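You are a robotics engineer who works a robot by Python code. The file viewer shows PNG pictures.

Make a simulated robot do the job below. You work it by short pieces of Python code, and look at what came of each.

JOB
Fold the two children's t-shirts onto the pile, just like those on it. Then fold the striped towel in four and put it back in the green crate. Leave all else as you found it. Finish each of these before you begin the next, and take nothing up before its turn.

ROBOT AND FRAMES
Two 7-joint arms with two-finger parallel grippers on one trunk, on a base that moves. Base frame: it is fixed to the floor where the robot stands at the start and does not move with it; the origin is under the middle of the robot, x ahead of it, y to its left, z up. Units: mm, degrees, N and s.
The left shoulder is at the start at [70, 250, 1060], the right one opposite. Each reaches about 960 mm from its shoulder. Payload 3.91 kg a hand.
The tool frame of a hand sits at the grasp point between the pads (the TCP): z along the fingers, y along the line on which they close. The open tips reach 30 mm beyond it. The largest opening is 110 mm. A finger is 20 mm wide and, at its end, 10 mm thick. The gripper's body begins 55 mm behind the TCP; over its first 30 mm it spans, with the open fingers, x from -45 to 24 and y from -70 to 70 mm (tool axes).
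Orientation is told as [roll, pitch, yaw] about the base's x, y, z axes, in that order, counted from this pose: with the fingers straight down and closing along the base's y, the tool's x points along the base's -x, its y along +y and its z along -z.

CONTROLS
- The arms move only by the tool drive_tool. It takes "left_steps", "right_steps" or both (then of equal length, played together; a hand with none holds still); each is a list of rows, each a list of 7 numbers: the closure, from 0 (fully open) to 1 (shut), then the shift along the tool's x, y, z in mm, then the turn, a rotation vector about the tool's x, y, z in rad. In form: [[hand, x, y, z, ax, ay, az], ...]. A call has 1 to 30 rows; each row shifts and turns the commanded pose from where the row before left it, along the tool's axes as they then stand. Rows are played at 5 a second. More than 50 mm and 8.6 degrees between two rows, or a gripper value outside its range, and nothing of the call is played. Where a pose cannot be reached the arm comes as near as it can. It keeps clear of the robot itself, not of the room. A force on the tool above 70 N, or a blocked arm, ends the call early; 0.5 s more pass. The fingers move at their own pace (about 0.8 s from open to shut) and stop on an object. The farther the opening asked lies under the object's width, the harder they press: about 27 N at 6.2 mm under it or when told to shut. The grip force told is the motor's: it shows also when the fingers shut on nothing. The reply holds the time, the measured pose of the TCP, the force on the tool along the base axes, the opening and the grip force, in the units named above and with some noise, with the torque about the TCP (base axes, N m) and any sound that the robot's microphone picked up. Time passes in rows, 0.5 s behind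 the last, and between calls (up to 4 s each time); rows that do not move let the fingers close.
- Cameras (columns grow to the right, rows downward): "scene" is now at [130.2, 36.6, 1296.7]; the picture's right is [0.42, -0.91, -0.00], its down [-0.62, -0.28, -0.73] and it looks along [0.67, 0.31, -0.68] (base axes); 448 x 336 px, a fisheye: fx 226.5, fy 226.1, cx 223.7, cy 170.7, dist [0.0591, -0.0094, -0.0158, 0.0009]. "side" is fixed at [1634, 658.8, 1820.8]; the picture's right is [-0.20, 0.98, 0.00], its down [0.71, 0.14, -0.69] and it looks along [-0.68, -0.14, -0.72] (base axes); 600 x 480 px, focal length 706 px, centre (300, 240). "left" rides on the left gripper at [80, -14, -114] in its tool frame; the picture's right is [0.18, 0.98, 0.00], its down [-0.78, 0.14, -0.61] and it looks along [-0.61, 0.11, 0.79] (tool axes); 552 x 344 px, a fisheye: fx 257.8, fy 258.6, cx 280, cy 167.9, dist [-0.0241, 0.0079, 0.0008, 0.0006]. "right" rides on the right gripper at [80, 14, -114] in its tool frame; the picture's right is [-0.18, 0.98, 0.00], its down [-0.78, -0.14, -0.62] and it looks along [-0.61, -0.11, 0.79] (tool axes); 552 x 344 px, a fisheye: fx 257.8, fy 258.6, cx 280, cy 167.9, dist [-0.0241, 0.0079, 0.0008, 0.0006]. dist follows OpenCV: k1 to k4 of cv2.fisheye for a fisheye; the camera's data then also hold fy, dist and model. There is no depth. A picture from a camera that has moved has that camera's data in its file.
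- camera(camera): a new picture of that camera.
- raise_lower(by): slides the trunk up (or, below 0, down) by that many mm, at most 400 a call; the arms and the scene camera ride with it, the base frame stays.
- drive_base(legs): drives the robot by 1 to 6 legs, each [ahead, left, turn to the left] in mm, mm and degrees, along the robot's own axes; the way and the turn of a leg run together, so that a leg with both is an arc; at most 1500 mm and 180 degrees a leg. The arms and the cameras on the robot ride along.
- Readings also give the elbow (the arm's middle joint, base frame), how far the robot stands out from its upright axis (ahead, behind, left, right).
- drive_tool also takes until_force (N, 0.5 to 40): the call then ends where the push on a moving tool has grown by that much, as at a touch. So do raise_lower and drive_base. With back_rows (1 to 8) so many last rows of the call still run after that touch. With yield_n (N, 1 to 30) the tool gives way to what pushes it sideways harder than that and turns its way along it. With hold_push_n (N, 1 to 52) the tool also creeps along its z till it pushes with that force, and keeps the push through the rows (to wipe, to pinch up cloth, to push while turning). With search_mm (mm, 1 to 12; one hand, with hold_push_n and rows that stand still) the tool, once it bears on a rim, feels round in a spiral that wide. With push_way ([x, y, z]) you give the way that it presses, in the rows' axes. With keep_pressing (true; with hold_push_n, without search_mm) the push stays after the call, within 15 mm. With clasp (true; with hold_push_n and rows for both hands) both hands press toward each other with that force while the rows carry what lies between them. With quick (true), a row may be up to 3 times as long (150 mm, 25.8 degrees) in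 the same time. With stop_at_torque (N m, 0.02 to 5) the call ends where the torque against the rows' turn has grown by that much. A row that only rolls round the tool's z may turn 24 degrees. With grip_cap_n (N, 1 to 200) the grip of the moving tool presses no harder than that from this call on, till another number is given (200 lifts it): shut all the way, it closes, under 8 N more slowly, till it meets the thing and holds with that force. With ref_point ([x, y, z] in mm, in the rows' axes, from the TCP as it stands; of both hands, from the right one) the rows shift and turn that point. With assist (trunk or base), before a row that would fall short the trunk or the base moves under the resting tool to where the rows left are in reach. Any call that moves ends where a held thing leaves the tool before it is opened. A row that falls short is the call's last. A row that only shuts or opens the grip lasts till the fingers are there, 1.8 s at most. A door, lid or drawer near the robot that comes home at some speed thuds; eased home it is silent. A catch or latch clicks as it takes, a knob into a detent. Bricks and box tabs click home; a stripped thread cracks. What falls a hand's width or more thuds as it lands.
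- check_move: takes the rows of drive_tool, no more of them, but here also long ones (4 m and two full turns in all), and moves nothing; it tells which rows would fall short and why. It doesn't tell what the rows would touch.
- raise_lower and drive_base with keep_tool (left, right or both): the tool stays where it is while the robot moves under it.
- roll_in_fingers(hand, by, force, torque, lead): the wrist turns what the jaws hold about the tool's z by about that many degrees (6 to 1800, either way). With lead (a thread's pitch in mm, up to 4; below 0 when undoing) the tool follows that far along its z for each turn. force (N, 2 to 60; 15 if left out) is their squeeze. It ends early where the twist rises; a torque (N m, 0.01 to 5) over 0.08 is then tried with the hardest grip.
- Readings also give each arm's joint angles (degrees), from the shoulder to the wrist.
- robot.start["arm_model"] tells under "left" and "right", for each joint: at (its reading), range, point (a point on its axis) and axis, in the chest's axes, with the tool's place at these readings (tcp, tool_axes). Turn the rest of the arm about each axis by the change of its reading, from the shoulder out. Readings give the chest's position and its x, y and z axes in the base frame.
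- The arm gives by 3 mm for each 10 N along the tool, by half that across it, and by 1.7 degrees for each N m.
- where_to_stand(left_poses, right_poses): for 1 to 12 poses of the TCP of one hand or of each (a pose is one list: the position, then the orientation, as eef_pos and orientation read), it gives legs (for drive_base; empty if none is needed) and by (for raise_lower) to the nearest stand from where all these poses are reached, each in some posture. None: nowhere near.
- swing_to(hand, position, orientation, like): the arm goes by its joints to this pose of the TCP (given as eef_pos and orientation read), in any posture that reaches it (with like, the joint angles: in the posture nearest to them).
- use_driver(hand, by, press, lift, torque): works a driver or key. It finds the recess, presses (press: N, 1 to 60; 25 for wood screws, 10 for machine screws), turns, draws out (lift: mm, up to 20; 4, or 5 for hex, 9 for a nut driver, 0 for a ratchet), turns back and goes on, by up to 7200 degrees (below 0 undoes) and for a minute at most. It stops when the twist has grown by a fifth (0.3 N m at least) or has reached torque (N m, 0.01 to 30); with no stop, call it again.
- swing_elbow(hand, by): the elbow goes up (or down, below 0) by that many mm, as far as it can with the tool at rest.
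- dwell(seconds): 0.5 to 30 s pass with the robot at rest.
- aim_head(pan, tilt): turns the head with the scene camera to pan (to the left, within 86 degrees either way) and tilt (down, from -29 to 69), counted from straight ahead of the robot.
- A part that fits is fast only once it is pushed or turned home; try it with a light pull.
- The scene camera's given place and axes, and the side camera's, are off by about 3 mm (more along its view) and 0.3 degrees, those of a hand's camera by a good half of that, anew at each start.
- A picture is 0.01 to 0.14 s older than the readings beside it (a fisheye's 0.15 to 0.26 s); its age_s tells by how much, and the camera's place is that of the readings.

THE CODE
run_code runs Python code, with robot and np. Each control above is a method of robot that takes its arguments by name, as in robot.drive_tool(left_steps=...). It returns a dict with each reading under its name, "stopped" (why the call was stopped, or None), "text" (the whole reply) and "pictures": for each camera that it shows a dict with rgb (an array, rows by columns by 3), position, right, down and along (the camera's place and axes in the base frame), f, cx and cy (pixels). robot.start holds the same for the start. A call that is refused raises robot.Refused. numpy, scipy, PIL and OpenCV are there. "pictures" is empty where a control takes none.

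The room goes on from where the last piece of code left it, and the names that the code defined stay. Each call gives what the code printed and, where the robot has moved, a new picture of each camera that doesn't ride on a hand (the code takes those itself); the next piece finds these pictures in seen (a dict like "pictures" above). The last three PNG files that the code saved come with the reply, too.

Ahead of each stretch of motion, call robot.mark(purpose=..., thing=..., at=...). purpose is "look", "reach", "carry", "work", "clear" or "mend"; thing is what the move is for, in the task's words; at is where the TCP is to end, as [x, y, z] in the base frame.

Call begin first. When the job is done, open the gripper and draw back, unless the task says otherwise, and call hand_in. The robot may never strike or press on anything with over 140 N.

Request:
begin()

```text
The code runs in /workdir/runs/start0.
t: 0.0
left_eef_pos: [469.7, 423.0, 986.0]
left_orientation: [-0.2, 0.0, -0.3]
left_contact_force: [0.0, 0.0, 0.0]
left_wrist_torque: [0.0, 0.0, 0.0]
left_finger_gap: 109.8
left_grasp_force: 0.1
left_joint angles: [125.7, 76.1, -111.7, 115.1, 103.0, -98.1, 38.1]
left_elbow: [166.9, 634.1, 1119.9]
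right_eef_pos: [553.3, -52.3, 1022.5]
right_orientation: [0.0, -0.3, 0.1]
right_contact_force: [0.0, 0.0, 0.0]
right_wrist_torque: [0.0, 0.0, 0.0]
right_finger_gap: 109.8
right_grasp_force: 0.1
right_joint angles: [105.1, 24.8, -86.4, 97.3, -75.5, 97.8, -106.3]
right_elbow: [428.0, -400.1, 1158.1]
trunk travel left (down, up): [-495.0, 445.0]
robot x, y, heading: [1.4, 4.5, 0.0]
stands out: [600.0, 290.0, 710.0, 460.0]
chest position: [3.7, 1.4, 1059.5]
chest axes: [[1.0, 0.0, -0.0035], [0.0, 1.0, -0.0013], [0.0035, 0.0013, 1.0]]
head pan, tilt: [24.7, 42.5]
at 0 s; pictures: scene, side
```

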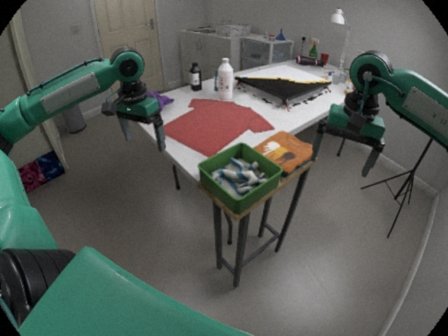

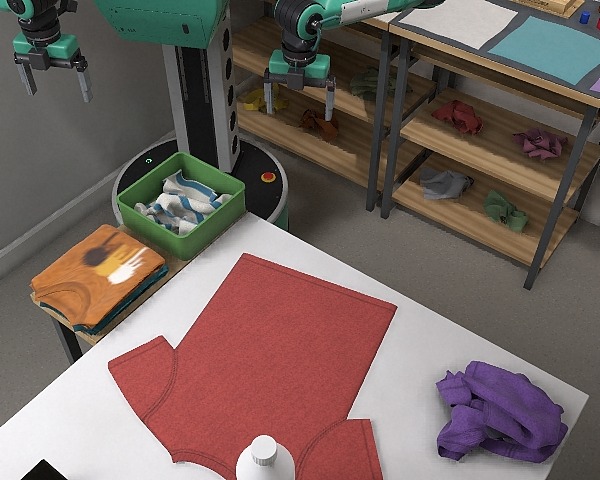

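```python
import numpy as np, cv2, json
from PIL import Image
print(robot.start.keys())
for k,v in robot.start['pictures'].items():
    print(k,{a:(b if a!='rgb' else b.shape) for a,b in v.items()})
print(robot.start['arm_model'])
def save(p,name,s=2,crop=None):
    im=p['rgb'] if isinstance(p,dict) else p
    if crop: im=im[crop[1]:crop[3],crop[0]:crop[2]]
    im=cv2.resize(im,None,fx=s,fy=s,interpolation=cv2.INTER_CUBIC)
    Image.fromarray(im).save(name)
P0=robot.start['pictures']
save(P0['side'],'side.png',2)
save(P0['scene'],'scene.png',3)
r=robot.camera(camera='right')
print(r.keys())
save(r['pictures']['right'],'r.png',2)
```

```text
dict_keys(['stopped', 'text', 't', 'left_eef_pos', 'left_orientation', 'left_contact_force', 'left_wrist_torque', 'left_finger_gap', 'left_grasp_force', 'left_joint angles', 'left_elbow', 'right_eef_pos', 'right_orientation', 'right_contact_force', 'right_wrist_torque', 'right_finger_gap', 'right_grasp_force', 'right_joint angles', 'right_elbow', 'trunk travel left (down, up)', 'robot x, y, heading', 'stands out', 'chest position', 'chest axes', 'head pan, tilt', 'pictures', 'arm_model'])
scene {'position': array([ 130.2,   36.6, 1296.7]), 'right': array([ 4.182e-01, -9.084e-01, -3.000e-04]), 'down': array([-0.616 , -0.2834, -0.735 ]), 'along': array([ 0.6676,  0.3076, -0.678 ]), 'f': 226.5, 'cx': 223.7, 'cy': 170.7, 'fy': 226.1, 'dist': array([ 0.0591, -0.0094, -0.0158,  0.0009]), 'model': 'fisheye', 'age_s': 0.202, 'rgb': (336, 448, 3)}
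right {'position': array([ 473. ,  -38.9, 1136.3]), 'right': array([1.750e-01, 9.845e-01, 4.000e-04]), 'down': array([ 0.7733, -0.1378,  0.619 ]), 'along': array([ 0.6095, -0.108 , -0.7854]), 'f': 257.8, 'cx': 280.0, 'cy': 167.9, 'fy': 258.6, 'dist': array([-0.0241,  0.0079,  0.0008,  0.0006]), 'model': 'fisheye', 'age_s': 0.234, 'rgb': (344, 552, 3)}
left {'position': array([ 391.2,  409.6, 1099.4]), 'right': array([-0.1741,  0.9847, -0.0045]), 'down': array([0.7769, 0.1401, 0.6138]), 'along': array([ 0.6051,  0.1034, -0.7894]), 'f': 257.8, 'cx': 280.0, 'cy': 167.9, 'fy': 258.6, 'dist': array([-0.0241,  0.0079,  0.0008,  0.0006]), 'model': 'fisheye', 'age_s': 0.177, 'rgb': (344, 552, 3)}
side {'position': array([1634. ,  658.8, 1820.8]), 'right': array([-0.1995,  0.9799,  0.    ]), 'down': array([ 0.7063,  0.1438, -0.6931]), 'along': array([-0.6792, -0.1383, -0.7208]), 'f': 705.9, 'cx': 300.0, 'cy': 240.0, 'age_s': 0.075, 'rgb': (480, 600, 3)}
{'left': {'at': [125.65, 76.12, -111.66, 115.14, 103.03, -98.11, 38.08], 'range': [[-66.0, 170.0], [-23.0, 147.0], [-147.0, 147.0], [2.0, 144.0], [-164.0, 164.0], [-115.0, 115.0], [-172.0, 172.0]], 'point': [[66.3, 173.0, 0.8], [66.3, 248.6, 0.9], [89.6, 365.1, 17.9], [163.0, 632.4, 62.2], [266.3, 575.3, 84.1], [461.3, 420.7, 121.2], [461.7, 420.6, 66.2]], 'axis': [[0.0, -1.0, -0.0013], [-0.5857, -0.0011, 0.8105], [-0.1944, -0.9706, -0.1418], [0.254, 0.0898, -0.963], [-0.7751, 0.6144, -0.1472], [-0.6209, -0.7839, -0.0027], [-0.0065, 0.0017, 1.0]], 'slides': [False, False, False, False, False, False, False], 'tcp': [462.6, 420.4, -68.8], 'tool_axes': [[-1.0, 0.0052, -0.0065], [0.0052, 1.0, -0.0017], [0.0065, -0.0017, -1.0]]}, 'right': {'at': [105.14, 24.83, -86.38, 97.26, -75.46, 97.79, -106.28], 'range': [[-66.0, 170.0], [-23.0, 147.0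], [-147.0, 147.0], [2.0, 144.0], [-164.0, 164.0], [-115.0, 115.0], [-172.0, 172.0]], 'point': [[66.3, -175.8, 0.3], [66.3, -251.4, 0.2], [171.3, -301.8, 29.0], [424.1, -401.4, 99.5], [474.8, -294.8, 121.4], [543.7, -55.5, 157.0], [544.4, -55.3, 102.0]], 'axis': [[0.0, -1.0, -0.0013], [0.2645, 0.0013, -0.9644], [0.8752, -0.4203, 0.2395], [-0.2896, -0.0586, 0.9553], [0.2737, 0.9514, 0.1414], [-0.9605, 0.278, -0.0113], [0.0125, 0.0026, -0.9999]], 'slides': [False, False, False, False, False, False, False], 'tcp': [546.1, -55.0, -33.0], 'tool_axes': [[-0.9999, -0.0024, -0.0125], [-0.0024, 1.0, 0.0025], [0.0125, 0.0026, -0.9999]]}}
dict_keys(['stopped', 'text', 'taken', 'pictures'])
at 0 s; pictures: side.png, scene.png, r.png
```

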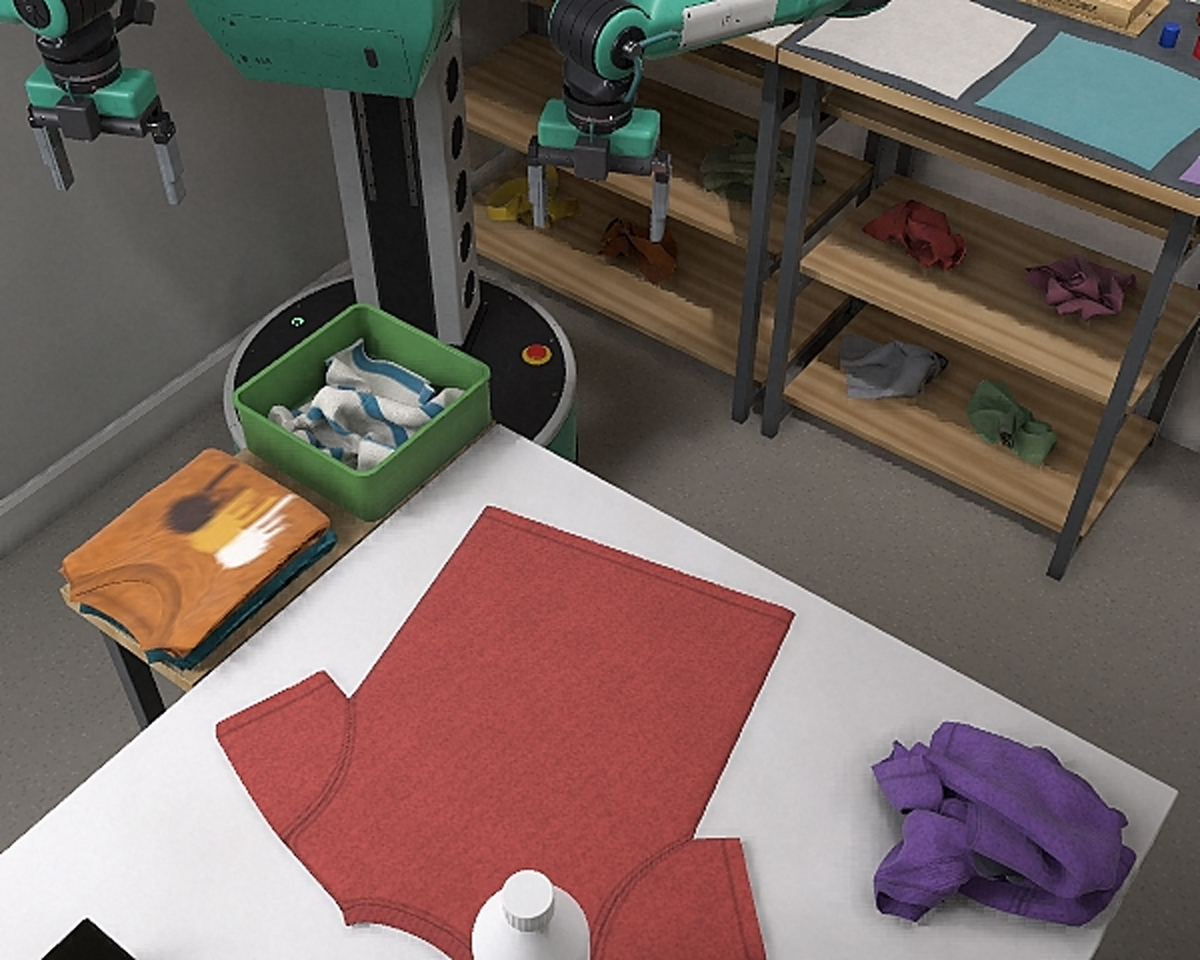

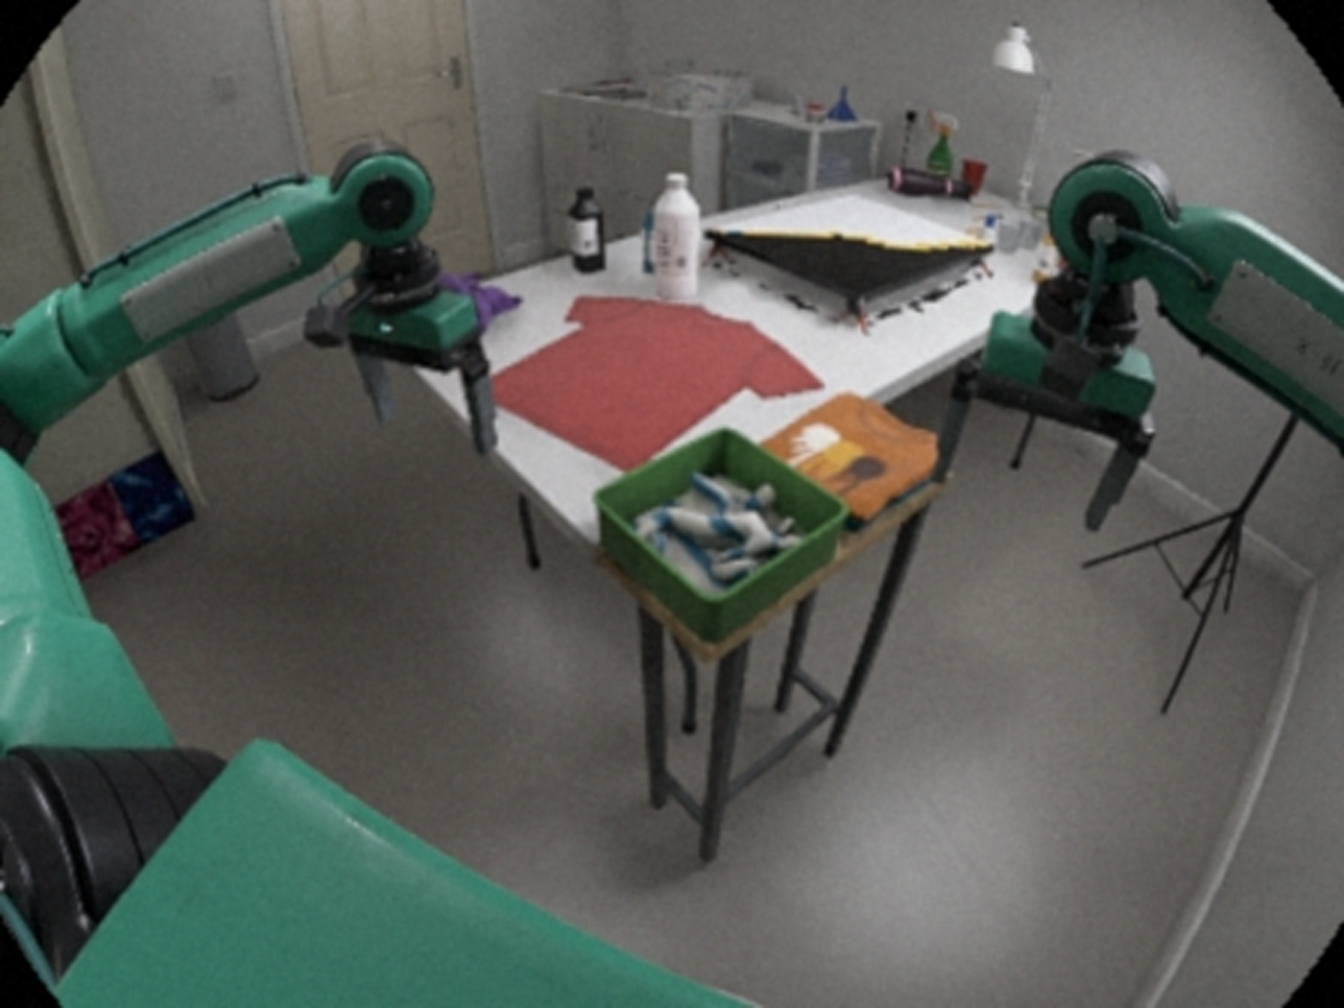

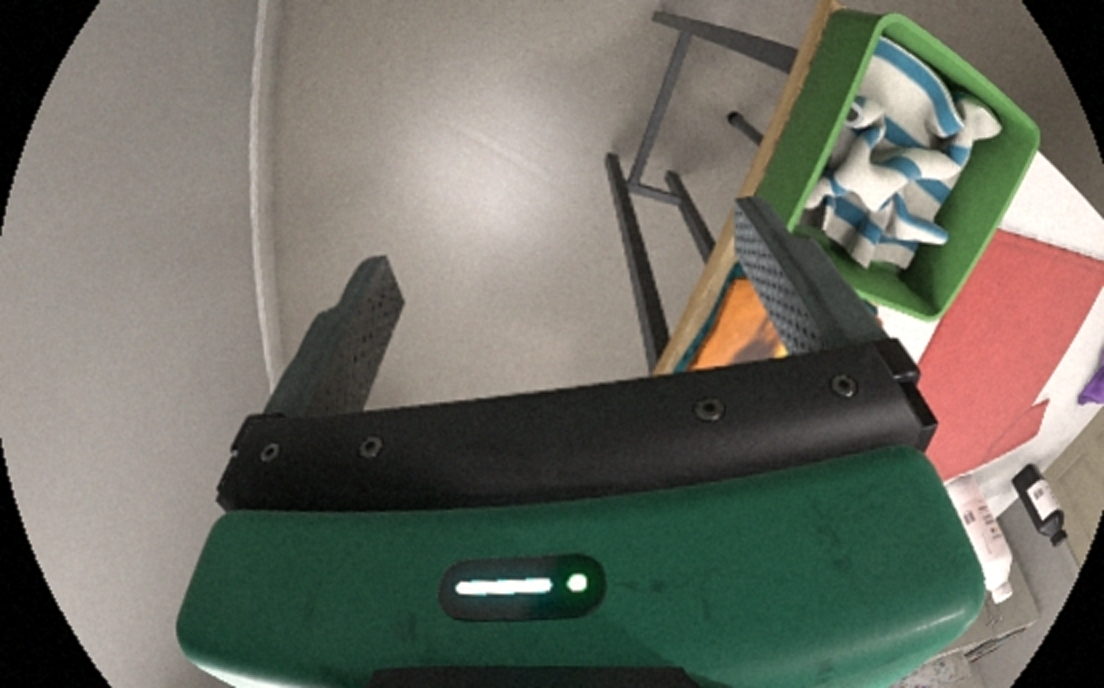

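```python
from scipy.spatial.transform import Rotation as Rot
def ray(p,u,v):
    u=np.asarray(u,float);v=np.asarray(v,float)
    x=(u-p['cx'])/p['f']; y=(v-p['cy'])/p.get('fy',p['f'])
    if 'dist' in p and p.get('model')=='fisheye':
        k=p['dist']; td=np.hypot(x,y); t=td.copy()
        for _ in range(20):
            f=t*(1+k[0]*t**2+k[1]*t**4+k[2]*t**6+k[3]*t**8)-td
            df=1+3*k[0]*t**2+5*k[1]*t**4+7*k[2]*t**6+9*k[3]*t**8
            t=t-f/df
        s=np.sin(t)/np.maximum(td,1e-9); d=np.stack([x*s,y*s,np.cos(t)],-1)
    else:
        d=np.stack([x,y,np.ones_like(x)],-1); d=d/np.linalg.norm(d,axis=-1,keepdims=True)
    return d@np.array([p['right'],p['down'],p['along']])
def proj(p,X):
    X=np.asarray(X,float)
    c=(X-p['position'])@np.array([p['right'],p['down'],p['along']]).T
    if p.get('model')=='fisheye':
        k=p['dist']; r=np.hypot(c[...,0],c[...,1]); t=np.arctan2(r,c[...,2])
        td=t*(1+k[0]*t**2+k[1]*t**4+k[2]*t**6+k[3]*t**8)
        td=np.where(t>1.45,100,td)
        s=td/np.maximum(r,1e-9); x=c[...,0]*s;y=c[...,1]*s
    else:
        x=c[...,0]/c[...,2];y=c[...,1]/c[...,2]
    return np.stack([x*p['f']+p['cx'],y*p.get('fy',p['f'])+p['cy']],-1)
def onz(p,u,v,z):
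    d=ray(p,u,v); t=(z-p['position'][2])/d[...,2]
    return p['position']+d*t[...,None]
def tri(obs):
    A=np.zeros((3,3));b=np.zeros(3)
    for p,u,v in obs:
        d=ray(p,u,v);M=np.eye(3)-np.outer(d,d);A+=M;b+=M@p['position']
    X=np.linalg.solve(A,b)
    return X.round(1),[np.round(proj(p,X)-[u,v],1).tolist() for p,u,v in obs]
def avgcam(c,n=6):
    ps=[robot.camera(camera=c)['pictures'][c] for _ in range(n)]
    p=dict(ps[-1]); p['rgb']=np.mean([q['rgb'].astype(float) for q in ps],0).round().astype(np.uint8)
    return p
S=avgcam('side');C=avgcam('scene');L=avgcam('left');R=avgcam('right')
save(S,'pile.png',6,(20,200,190,360))
save(C,'scene.png',6,(140,50,360,240))
save(L,'l.png',2)
print(tri([(S,244,253),(R,500,115)]))
print(tri([(S,397,306),(C,163,126)]))
print(tri([(S,108.5,362),(C,274,128)]))
print(tri([(S,163,336),(C,254,132.5)]))
print(tri([(S,370,419),(C,188.5,106.5)]))
```

```text
(array([699.3, 361.9, 778.8]), [[4.3, -3.4], [-4.3, 2.3]])
(array([795.4, 659.8, 778.7]), [[-7.0, 3.6], [-3.1, -0.9]])
(array([1003.2,  187.3,  767.7]), [[2.1, 0.1], [0.8, -0.1]])
(array([928.8, 259.8, 765.5]), [[0.6, -0.0], [0.2, -0.0]])
(array([1023.9,  651.9,  766.8]), [[-1.0, 0.4], [-0.3, -0.1]])
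at 0 s; pictures: pile.png, scene.png, l.png
```

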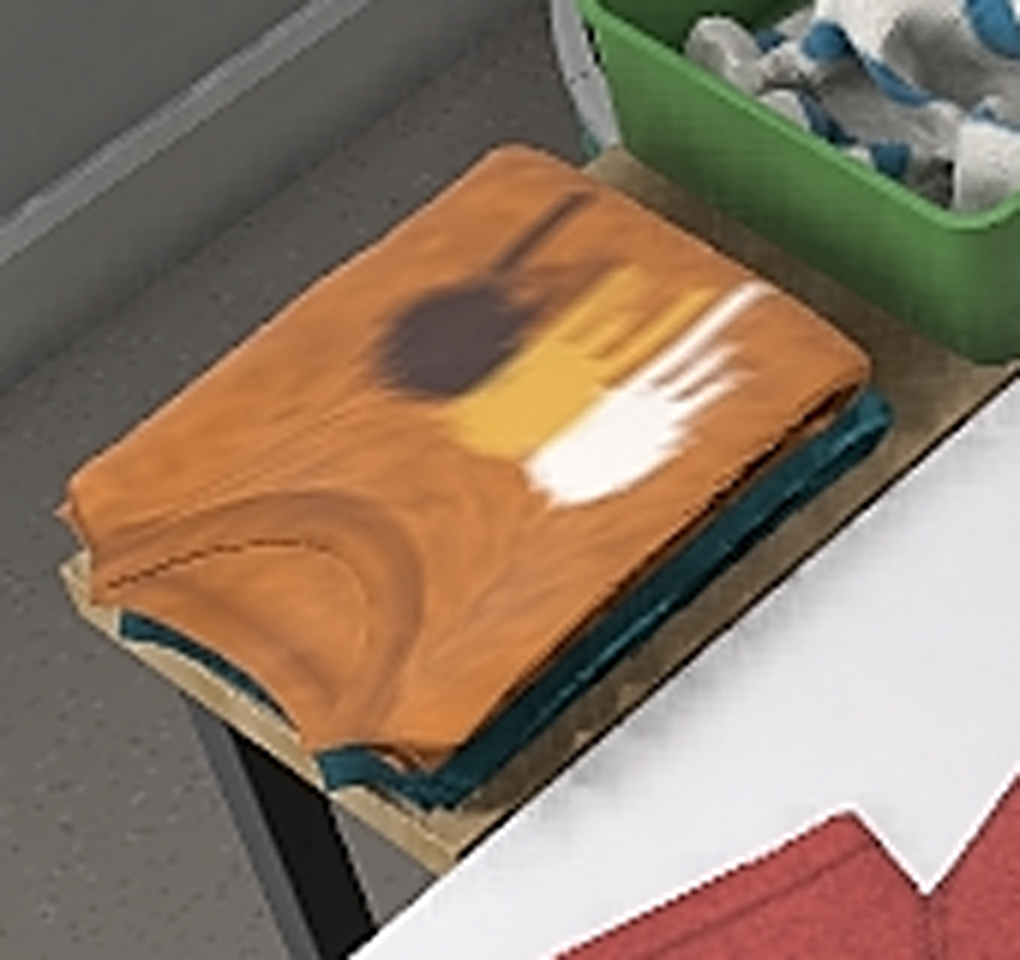

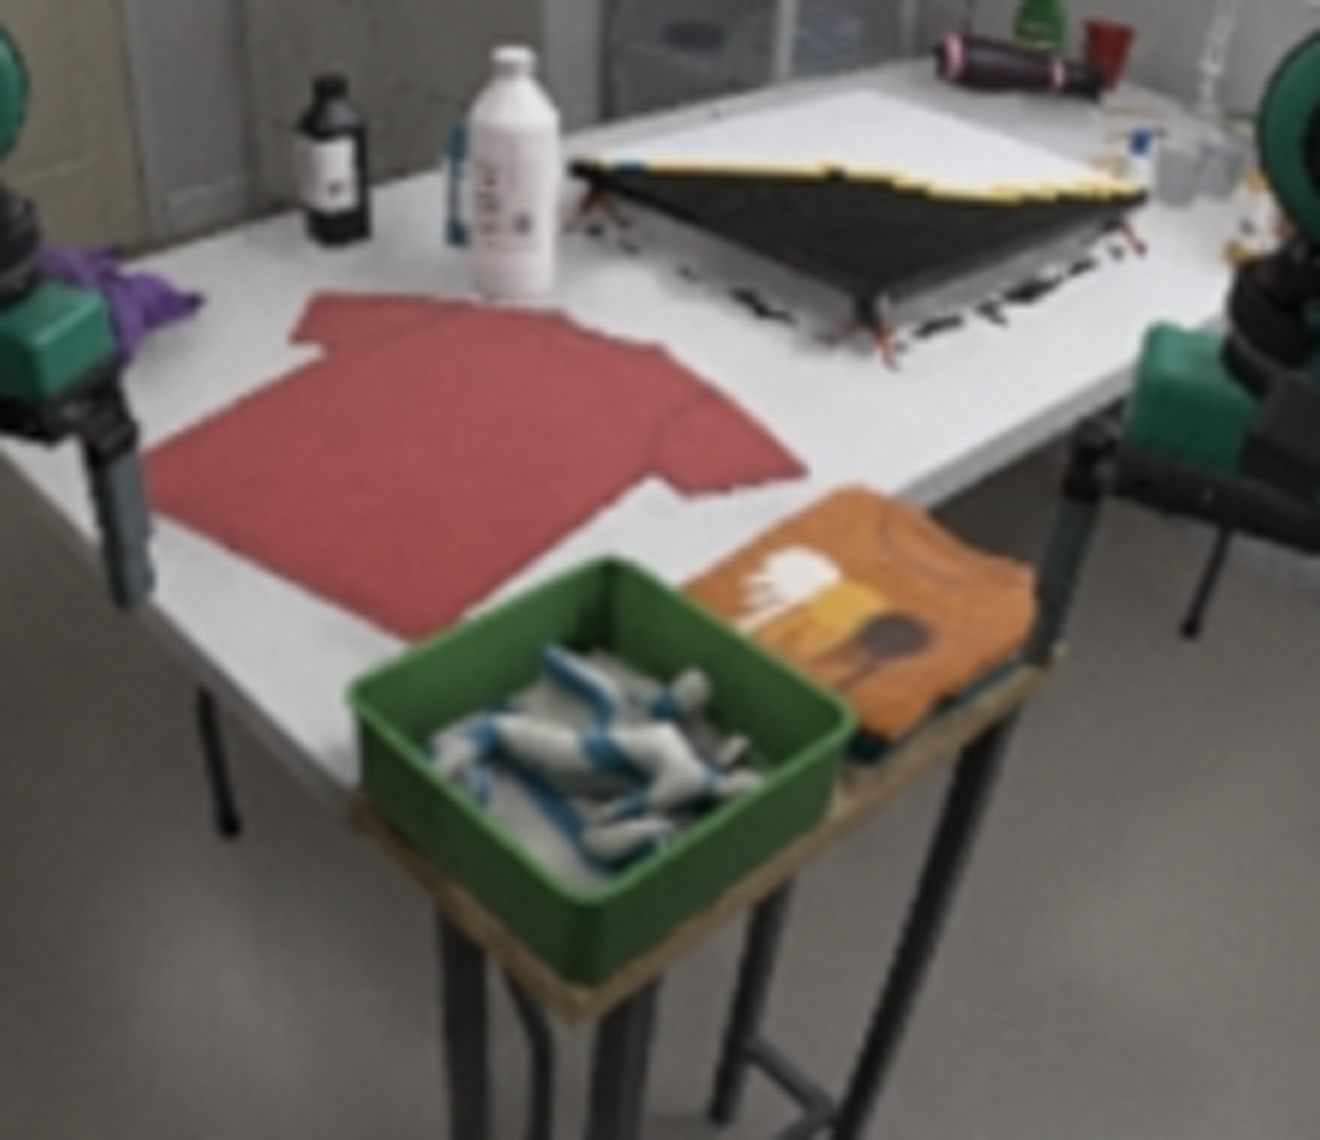

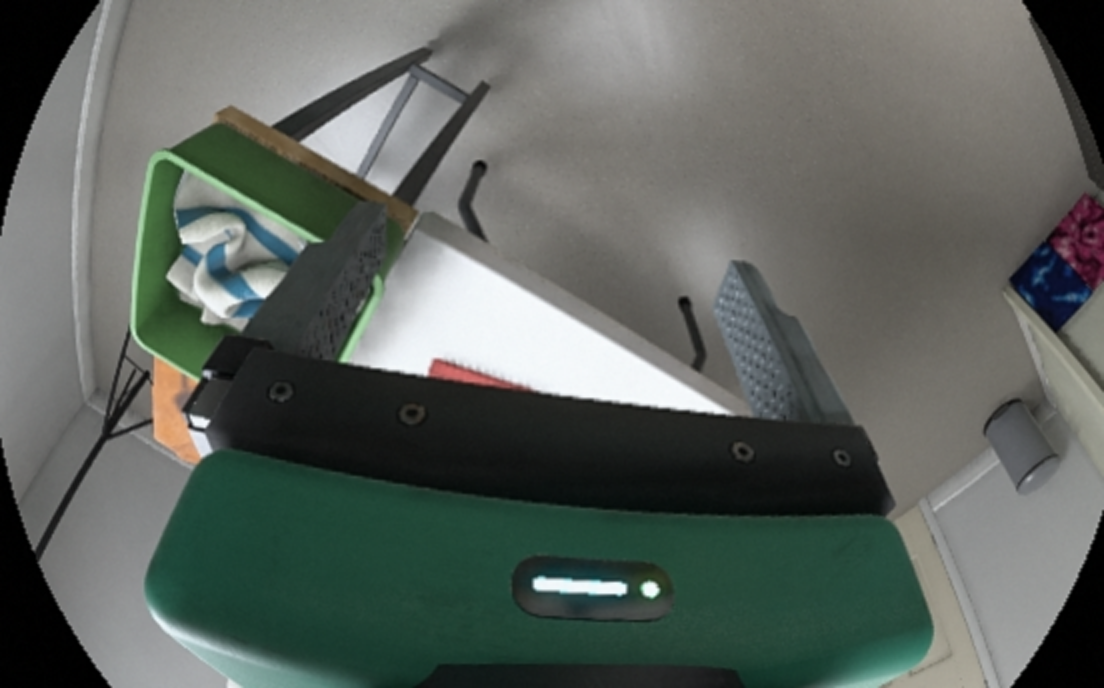

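```python
print(tri([(S,247.5,211.5),(L,208,115)]))
print(tri([(S,244,253),(L,216,180)]))
print(tri([(S,244,253),(C,140+410/6,50+642/6)]))
print(tri([(S,108.5,362),(C,140+808/6-.4,50+472/6-.4)]))
print(tri([(S,163,336),(C,140+688/6-.4,50+496/6-.4)]))
print(tri([(S,370,419),(C,140+290/6-.4,50+342/6-.4)]))
print(tri([(S,177,348),(C,140+657/6-.4,50+477/6-.4)]))
def ortho(p,z,x0,x1,y0,y1,s=1.0,grid=100,T=None):
    # picture: up = +x, left = +y
    H=int((x1-x0)*s);W=int((y1-y0)*s)
    xs=x1-(np.arange(H)+.5)/s; ys=y1-(np.arange(W)+.5)/s
    X=np.stack(np.broadcast_arrays(xs[:,None],ys[None,:],np.full((1,1),float(z))),-1)
    if T is not None: X=T(X)
    uv=proj(p,X).astype(np.float32)
    im=cv2.remap(p['rgb'],uv[...,0],uv[...,1],cv2.INTER_CUBIC)
    if grid:
        o=im.copy()
        for x in range(int(np.ceil(x0/grid)*grid),int(x1)+1,grid):
            r=int((x1-x)*s);cv2.line(o,(0,r),(W,r),(0,200,255),1);cv2.putText(im,str(x),(2,r-2),0,.45,(0,0,255),1);cv2.putText(o,str(x),(2,r-2),0,.45,(0,0,255),1)
        for y in range(int(np.ceil(y0/grid)*grid),int(y1)+1,grid):
            c=int((y1-y)*s);cv2.line(o,(c,0),(c,H),(0,200,255),1);cv2.putText(im,str(y),(c+2,12),0,.45,(0,0,255),1);cv2.putText(o,str(y),(c+2,12),0,.45,(0,0,255),1)
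        im=cv2.addWeighted(im,.6,o,.4,0)
    return im
Image.fromarray(ortho(S,765,400,1500,-100,1100)).save('o1.png')
Image.fromarray(ortho(C,765,400,1500,-100,1100)).save('o2.png')
```

```text
(array([572.8, 328.4, 759.3]), [[0.9, 0.2], [-1.3, 0.1]])
(array([695.5, 349.2, 762.5]), [[-0.8, -0.2], [1.0, -0.0]])
(array([697.5, 355.9, 766.9]), [[2.0, -0.5], [1.1, 0.1]])
(array([1002.7,  186.4,  766.7]), [[1.8, 0.0], [0.7, -0.1]])
(array([929.5, 259.6, 766.3]), [[0.2, -0.0], [0.1, -0.0]])
(array([1022.7,  653.1,  766.2]), [[-0.2, 0.1], [-0.1, -0.0]])
(array([948.2, 290.9, 763.2]), [[-0.4, 0.0], [-0.2, -0.0]])
at 0 s; pictures: o1.png, o2.png
```

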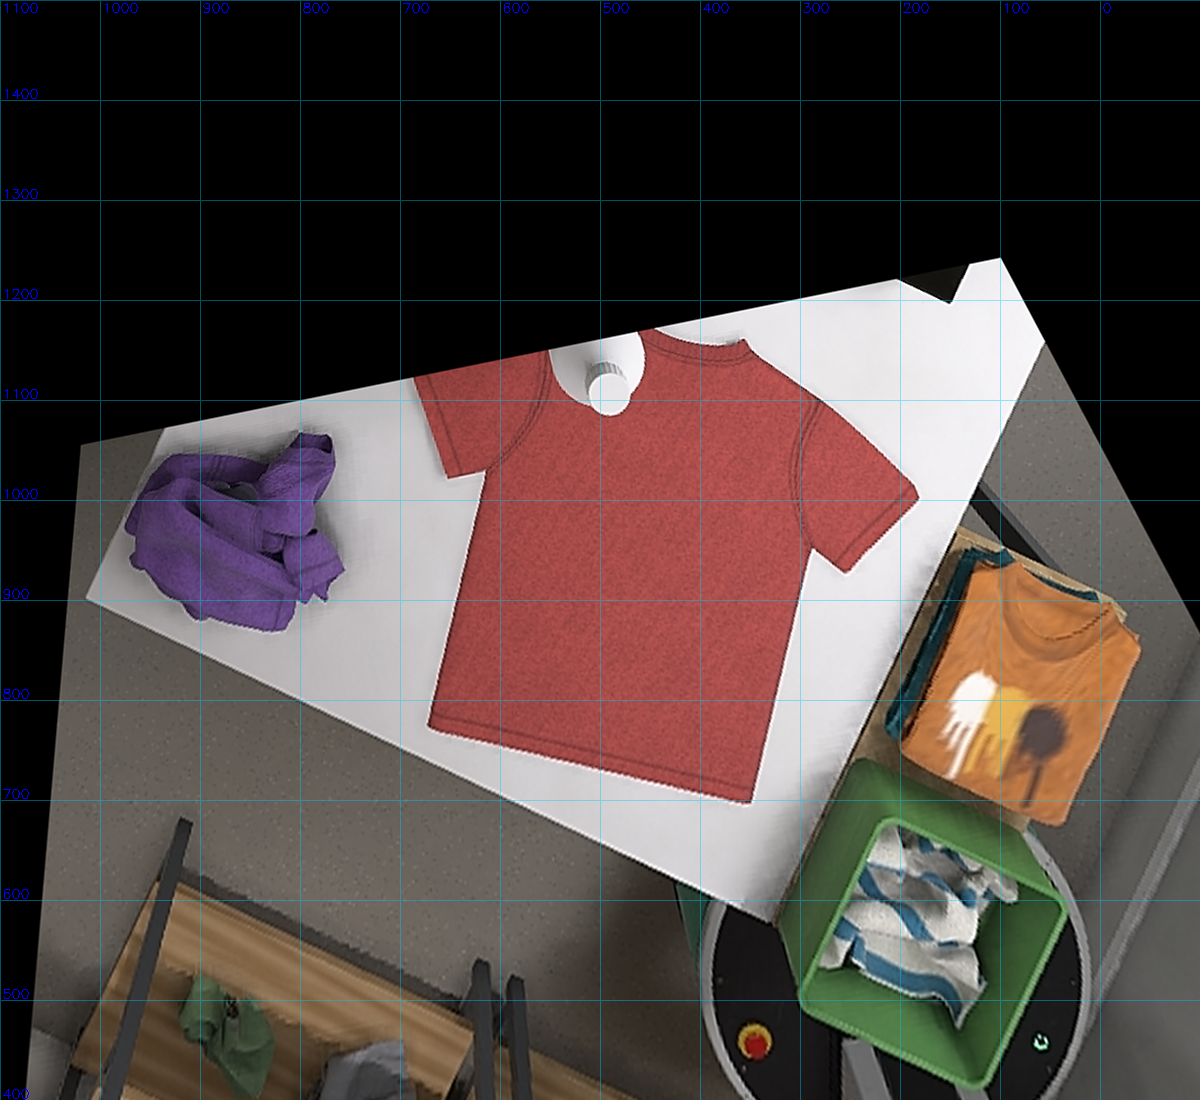

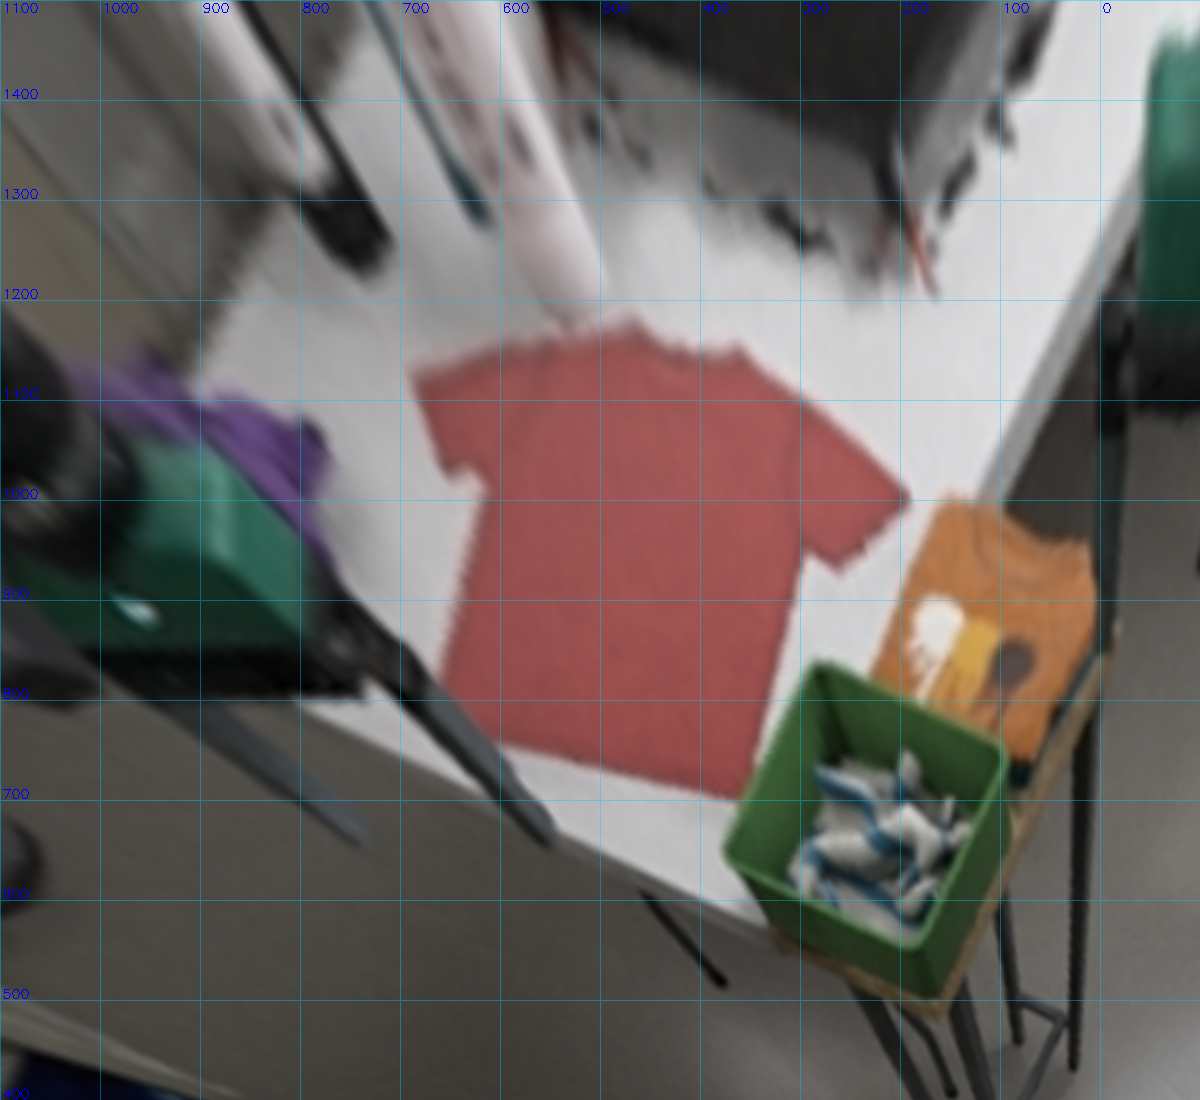

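```python
for n,(u,v) in dict(shelfleg1=(528,288),leg2=(385,217),leg3=(371,210)).items(): print(n,onz(S,u,v,0).round())
print('table feet',onz(L,240,82,0).round(),onz(L,342,150,0).round(),onz(C,177.5,189,0).round(),onz(C,230,243,0).round(),onz(R,367,59,0).round())
print('stool feet',onz(C,236,287,0).round(),onz(C,219,269,0).round(),onz(C,277,252,0).round(),onz(C,260,237,0).round())
def sp(x,y): return (S,20+(x+.5)/6-.5,200+(y+.5)/6-.5)
def cp(x,y): return (C,140+(x+.5)/6-.5,50+(y+.5)/6-.5)
print('dark blob',tri([sp(455,342),cp(895,642)]))
print('white blob',tri([sp(600,455),cp(795,575)]))
print('orange far-left',tri([sp(450,762),cp(855,485)]))
print('orange near-right',tri([sp(510,145),cp(890,738)]))
print('orange far-right',tri([sp(72,485),cp(1035,610)]))
print('stool far-right',tri([sp(62,570),cp(1060,650)]))
print('crate rim nr',tri([(S,180,152),cp(590,905)]))
print('crate rim nl',tri([(S,244.5,185),cp(352,695)]))
print('crate rim fl',tri([(S,182,238),cp(612,558)]))
print('crate rim fr',tri([(S,118,198),cp(853,718)]))
print('bottle top',tri([(S,264,446),cp(513,52)]))
print('black bottle',onz(C,140+338/6,50+240/6,763))
O=np.array([574.,326.]);th=np.radians(-25.4)
U=np.array([np.cos(th),np.sin(th)]);V=np.array([-np.sin(th),np.cos(th)])
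def W(u,v,z=None):
    p=O+u*U+v*V
    return p if z is None else np.array([p[0],p[1],z])
def TB(X):
    X=np.asarray(X,float); d=X[...,:2]-O
    o=np.stack([d@U,d@V],-1)
    return o if X.shape[-1]==2 else np.concatenate([o,X[...,2:]],-1)
def TW(X):
    return np.concatenate([O+X[...,0:1]*U+X[...,1:2]*V,X[...,2:]],-1)
Image.fromarray(ortho(S,763,-100,650,-300,850,1.2,50,TW)).save('o1.png')
Image.fromarray(ortho(S,800,150,480,-260,60,3,50,TW)).save('o2.png')
Image.fromarray(ortho(S,0,-1200,1000,-500,1500,.5,200)).save('o3.png')
```

```text
shelfleg1 [ -15. 1105.    0.]
leg2 [-260.  594.    0.]
leg3 [-287.  538.   -0.]
table feet [788. 293.   0.] [1060.  852.    0.] [1062.  866.    0.] [802. 302.   0.] [801. 308.   0.]
stool feet [547. 152.   0.] [610. 289.   0.] [859.   2.   0.] [923. 140.   0.]
dark blob (array([792.3,  79.8, 795.2]), [[1.9, 0.2], [1.0, -0.2]])
white blob (array([830.2, 149.8, 797.6]), [[4.0, 0.2], [1.9, -0.2]])
orange far-left (array([953.6, 144.5, 795.4]), [[1.1, 0.1], [0.5, -0.1]])
orange near-right (array([704.3,  63.6, 797.4]), [[2.0, 0.2], [1.2, -0.2]])
orange far-right (array([874.7,  -5.7, 794. ]), [[6.7, 1.4], [3.1, -0.7]])
stool far-right (array([882.8, -23.5, 759.3]), [[2.8, 0.6], [1.3, -0.3]])
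crate rim nr (array([495.1, 160.5, 836.3]), [[1.2, -0.1], [1.0, -0.0]])
crate rim nl (array([572.7, 325.5, 836.6]), [[0.6, -0.2], [0.4, 0.0]])
crate rim fl (array([744.5, 247.1, 835. ]), [[1.7, -0.2], [0.9, -0.0]])
crate rim fr (array([664.5,  83.5, 837.3]), [[1.3, 0.1], [0.9, -0.1]])
bottle top (array([1215.6,  527.5,  987. ]), [[0.7, -0.1], [0.2, -0.0]])
black bottle [1242.58223181  731.48229599  763.        ]
at 0 s; pictures: o1.png, o2.png, o3.png
```

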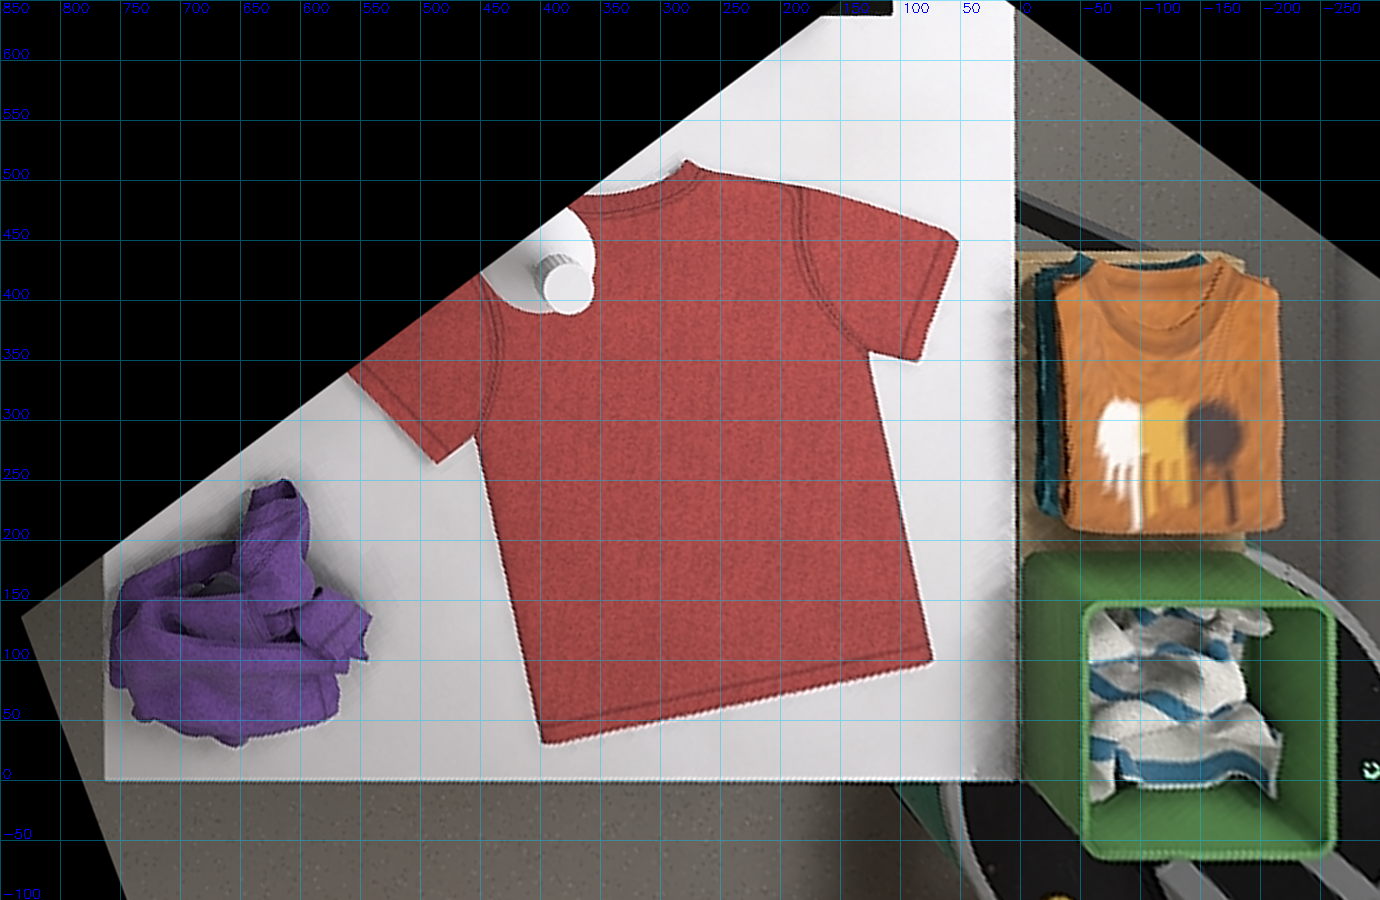

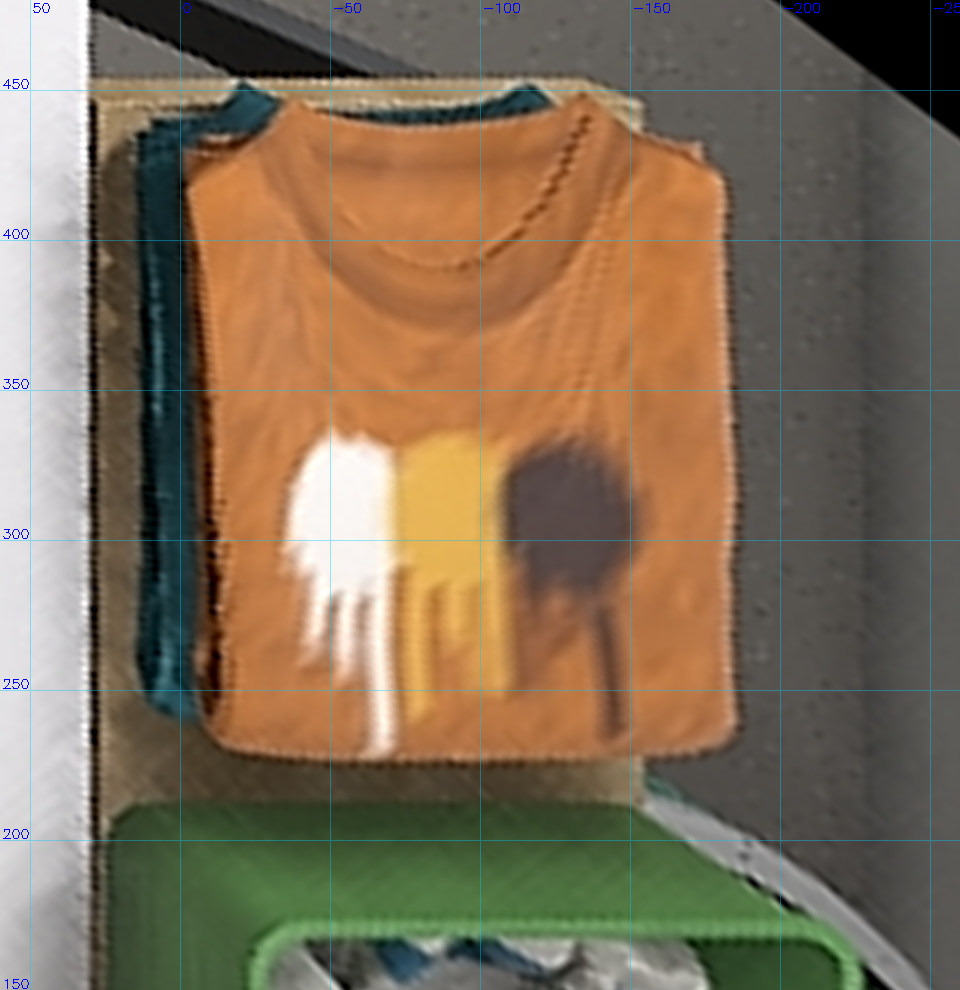

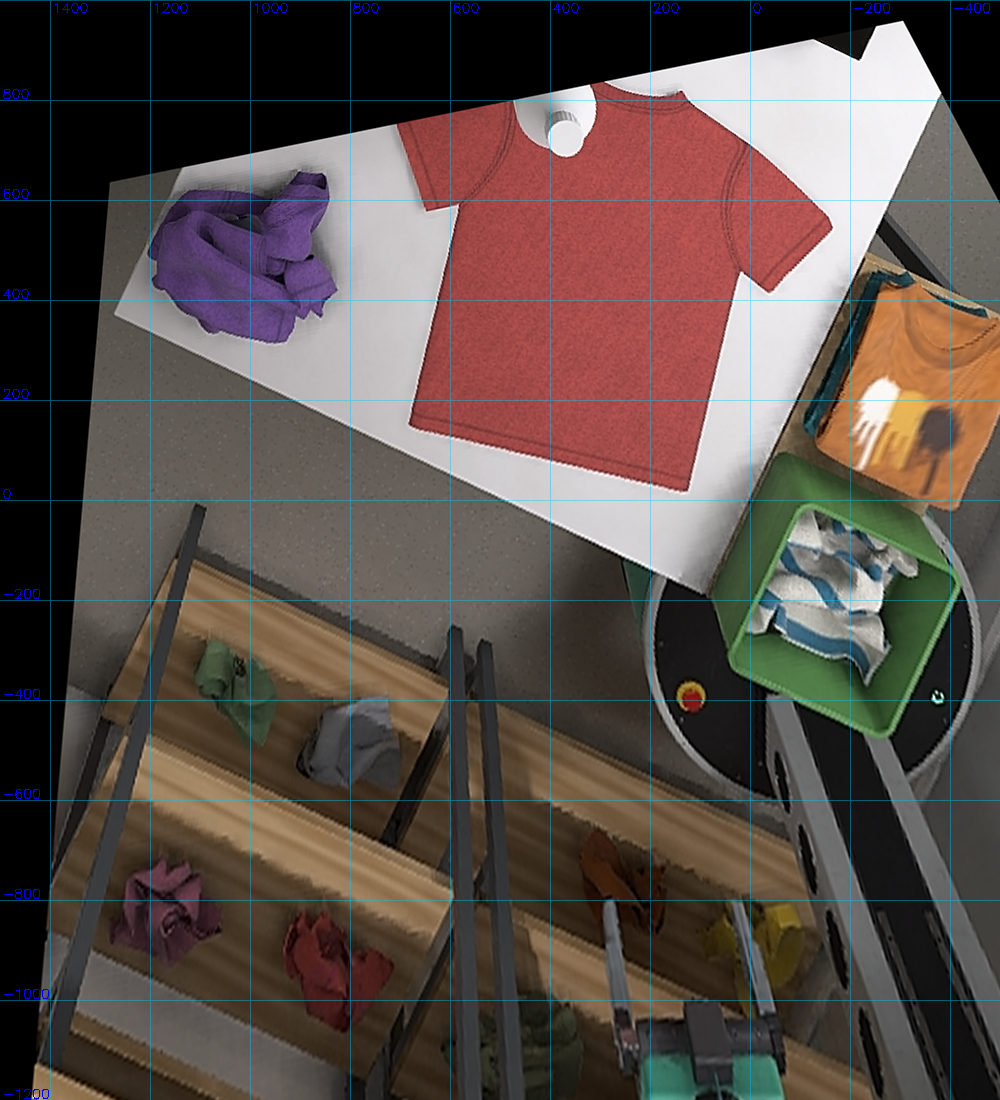

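```python
R0=np.diag([-1.,1,-1])
def ori2R(o): return Rot.from_euler('xyz',o,degrees=True).as_matrix()@R0
def R2ori(Rm): return Rot.from_matrix(Rm@R0.T).as_euler('xyz',degrees=True)
AM=robot.start['arm_model']
def fk(h,q):
    m=AM[h]; Rm=np.eye(3); t=np.zeros(3); pts=[];axs=[]
    for i in range(7):
        p=np.array(m['point'][i]);a=np.array(m['axis'][i]);a=a/np.linalg.norm(a)
        pts.append(Rm@p+t);axs.append(Rm@a)
        Ri=Rot.from_rotvec(a*np.radians(q[i]-m['at'][i])).as_matrix()
        t=t+Rm@(p-Ri@p);Rm=Rm@Ri
    return Rm@np.array(m['tcp'])+t,Rm@np.array(m['tool_axes']).T,np.array(pts),np.array(axs)
for h in AM:
    p=np.array(AM[h]['point']);print(h,np.linalg.norm(p[3]-p[1]),np.linalg.norm(p[5]-p[3]),np.linalg.norm(p[5]-AM[h]['tcp']))
print('chest edge',[onz(S,u,v,z).round().tolist() for z in (850,900,950) for u,v in [(130,42),(207,48)]])
tgt=W(-280,230); d=tgt-np.array(robot.start['robot x, y, heading'][:2]); T=np.radians(-25.4)
tw=(T/2)/np.sin(T/2)*np.array([[np.cos(T/2),np.sin(T/2)],[-np.sin(T/2),np.cos(T/2)]])@d
print(tgt,tw)
# reach test: the poses as they will lie relative to the robot after the drive
def rel(u,v,z): return [u+280+1.4,v-230+4.5,z]
print(robot.where_to_stand(left_poses=[rel(105,90,792)+[0,0,12],rel(66,226,800)+[0,0,12],rel(344,550,792)+[0,0,12],rel(415,224,800)+[0,0,12]],
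   right_poses=[rel(445,70,792)+[0,0,12],rel(381,388,800)+[0,0,12],rel(45,380,792)+[0,0,12],rel(62,245,800)+[0,0,12],rel(440,-95,850)+[0,0,0]]))
```

```text
left 400.51344546719025 370.51421025380387 190.00468415278607
right 400.4763788290141 370.48241523721475 190.01581513126743
chest edge [[105.0, -106.0, 850.0], [93.0, 100.0, 850.0], [183.0, -66.0, 900.0], [172.0, 129.0, 900.0], [262.0, -27.0, 950.0], [252.0, 157.0, 950.0]]
[419.72119868 653.86895471] [267.51064899 731.42282512]
{'stopped': None, 'text': 'legs: [[225.0, 0.0, 0.0]]\nby: 200.0', 'legs': [[225.0, 0.0, 0.0]], 'by': 200.0, 'pictures': {}}
at 0 s; pictures: scene, side
```

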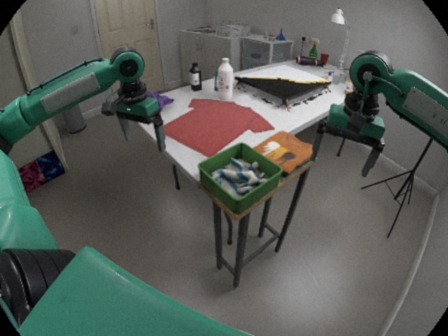

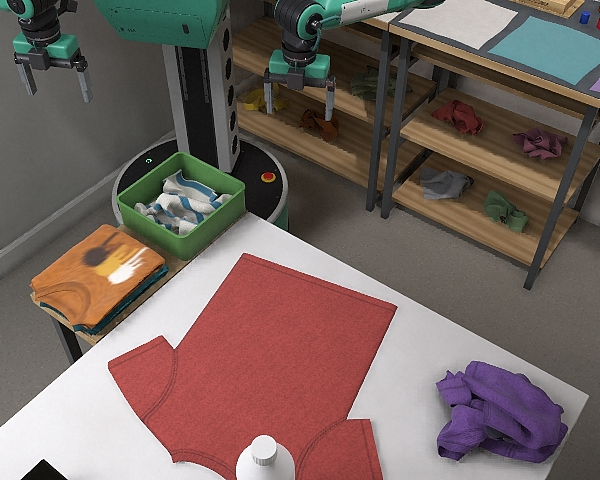

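```python
for ub in (-280,-240):
  print('ub',ub)
  def rel(u,v,z): return [u-ub+1.4,v-230+4.5,z]
  for h,ps in dict(left=[(105,90,792),(66,226,800),(344,550,792),(415,224,800)],right=[(445,70,792),(381,388,800),(45,380,792),(62,245,800),(440,-95,850)]).items():
    for p in ps:
        r=robot.where_to_stand(**{h+'_poses':[rel(*p)+[0,0,12]]})
        print(h,p,r['legs'],r['by'])
```

```text
ub -280
left (105, 90, 792) [] 0.0
left (66, 226, 800) [] 0.0
left (344, 550, 792) [] 0.0
left (415, 224, 800) [[75.0, 0.0, 0.0]] 0.0
right (445, 70, 792) [[75.0, 0.0, 0.0]] 0.0
right (381, 388, 800) [[75.0, 75.0, 0.0]] 0.0
right (45, 380, 792) [] 0.0
right (62, 245, 800) [] 0.0
right (440, -95, 850) [[75.0, 0.0, 0.0]] 0.0
ub -240
left (105, 90, 792) [] 0.0
left (66, 226, 800) [] 0.0
left (344, 550, 792) [] 0.0
left (415, 224, 800) [[0.0, -75.0, 0.0]] 0.0
right (445, 70, 792) [[75.0, 0.0, 0.0]] 0.0
right (381, 388, 800) [[75.0, 75.0, 0.0]] 0.0
right (45, 380, 792) [] 0.0
right (62, 245, 800) [] 0.0
right (440, -95, 850) [] 0.0
at 0 s; pictures: scene, side
```

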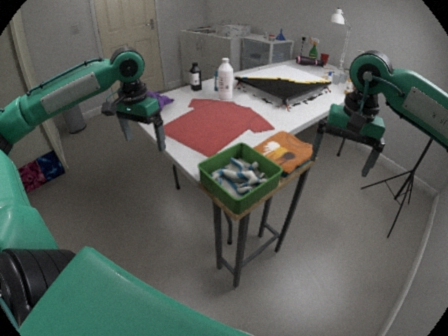

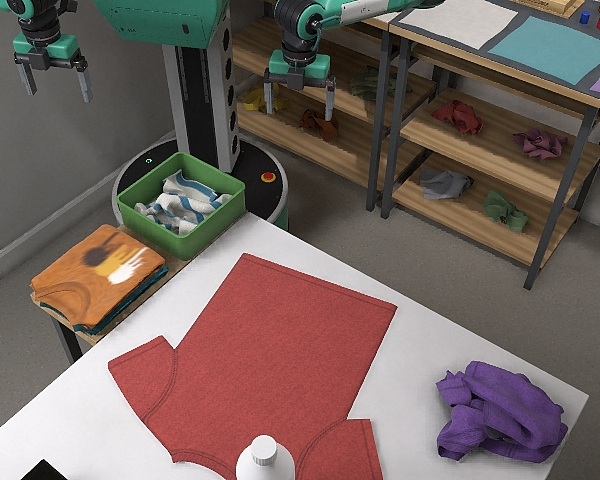

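```python
from scipy.spatial.transform import Slerp
ST=dict(robot.start)
def upd(r):
    for k,v in r.items():
        if k not in('pictures',): ST[k]=v
    return r
def pose(h): return np.array(ST[h+'_eef_pos'],float),ori2R(ST[h+'_orientation'])
def rows_from(p,Rm,seq):
    out=[]
    for (q,Q,g) in seq:
        out.append([float(np.clip(g,0,1))]+(Rm.T@(q-p)).tolist()+Rot.from_matrix(Rm.T@Q).as_rotvec().tolist()); p,Rm=q,Q
    return out
ub=-240
def rel(u,v,z): return np.array([u-ub+1.4,v-230+4.5,z],float)
for h,ps in dict(left=[[(105,90,792),(66,226,800)],[(344,550,792),(415,224,800)]],right=[[(445,70,792),(381,388,800)],[(45,380,792),(62,245,800)],[(440,-95,850)]]).items():
    for p in ps:
        r=robot.check_move(**{h+'_steps':rows_from(*pose(h),[(rel(*a),ori2R([0,0,12]),0) for a in p])})
        print(h,p,r['text'])
print(r.keys())
```

```text
left [(105, 90, 792), (66, 226, 800)] every row is in reach
left [(344, 550, 792), (415, 224, 800)] every row is in reach
right [(445, 70, 792), (381, 388, 800)] every row is in reach
right [(45, 380, 792), (62, 245, 800)] every row is in reach
right [(440, -95, 850)] every row is in reach
dict_keys(['stopped', 'text', 'every row is in reach', 'pictures'])
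at 0 s; pictures: scene, side
```

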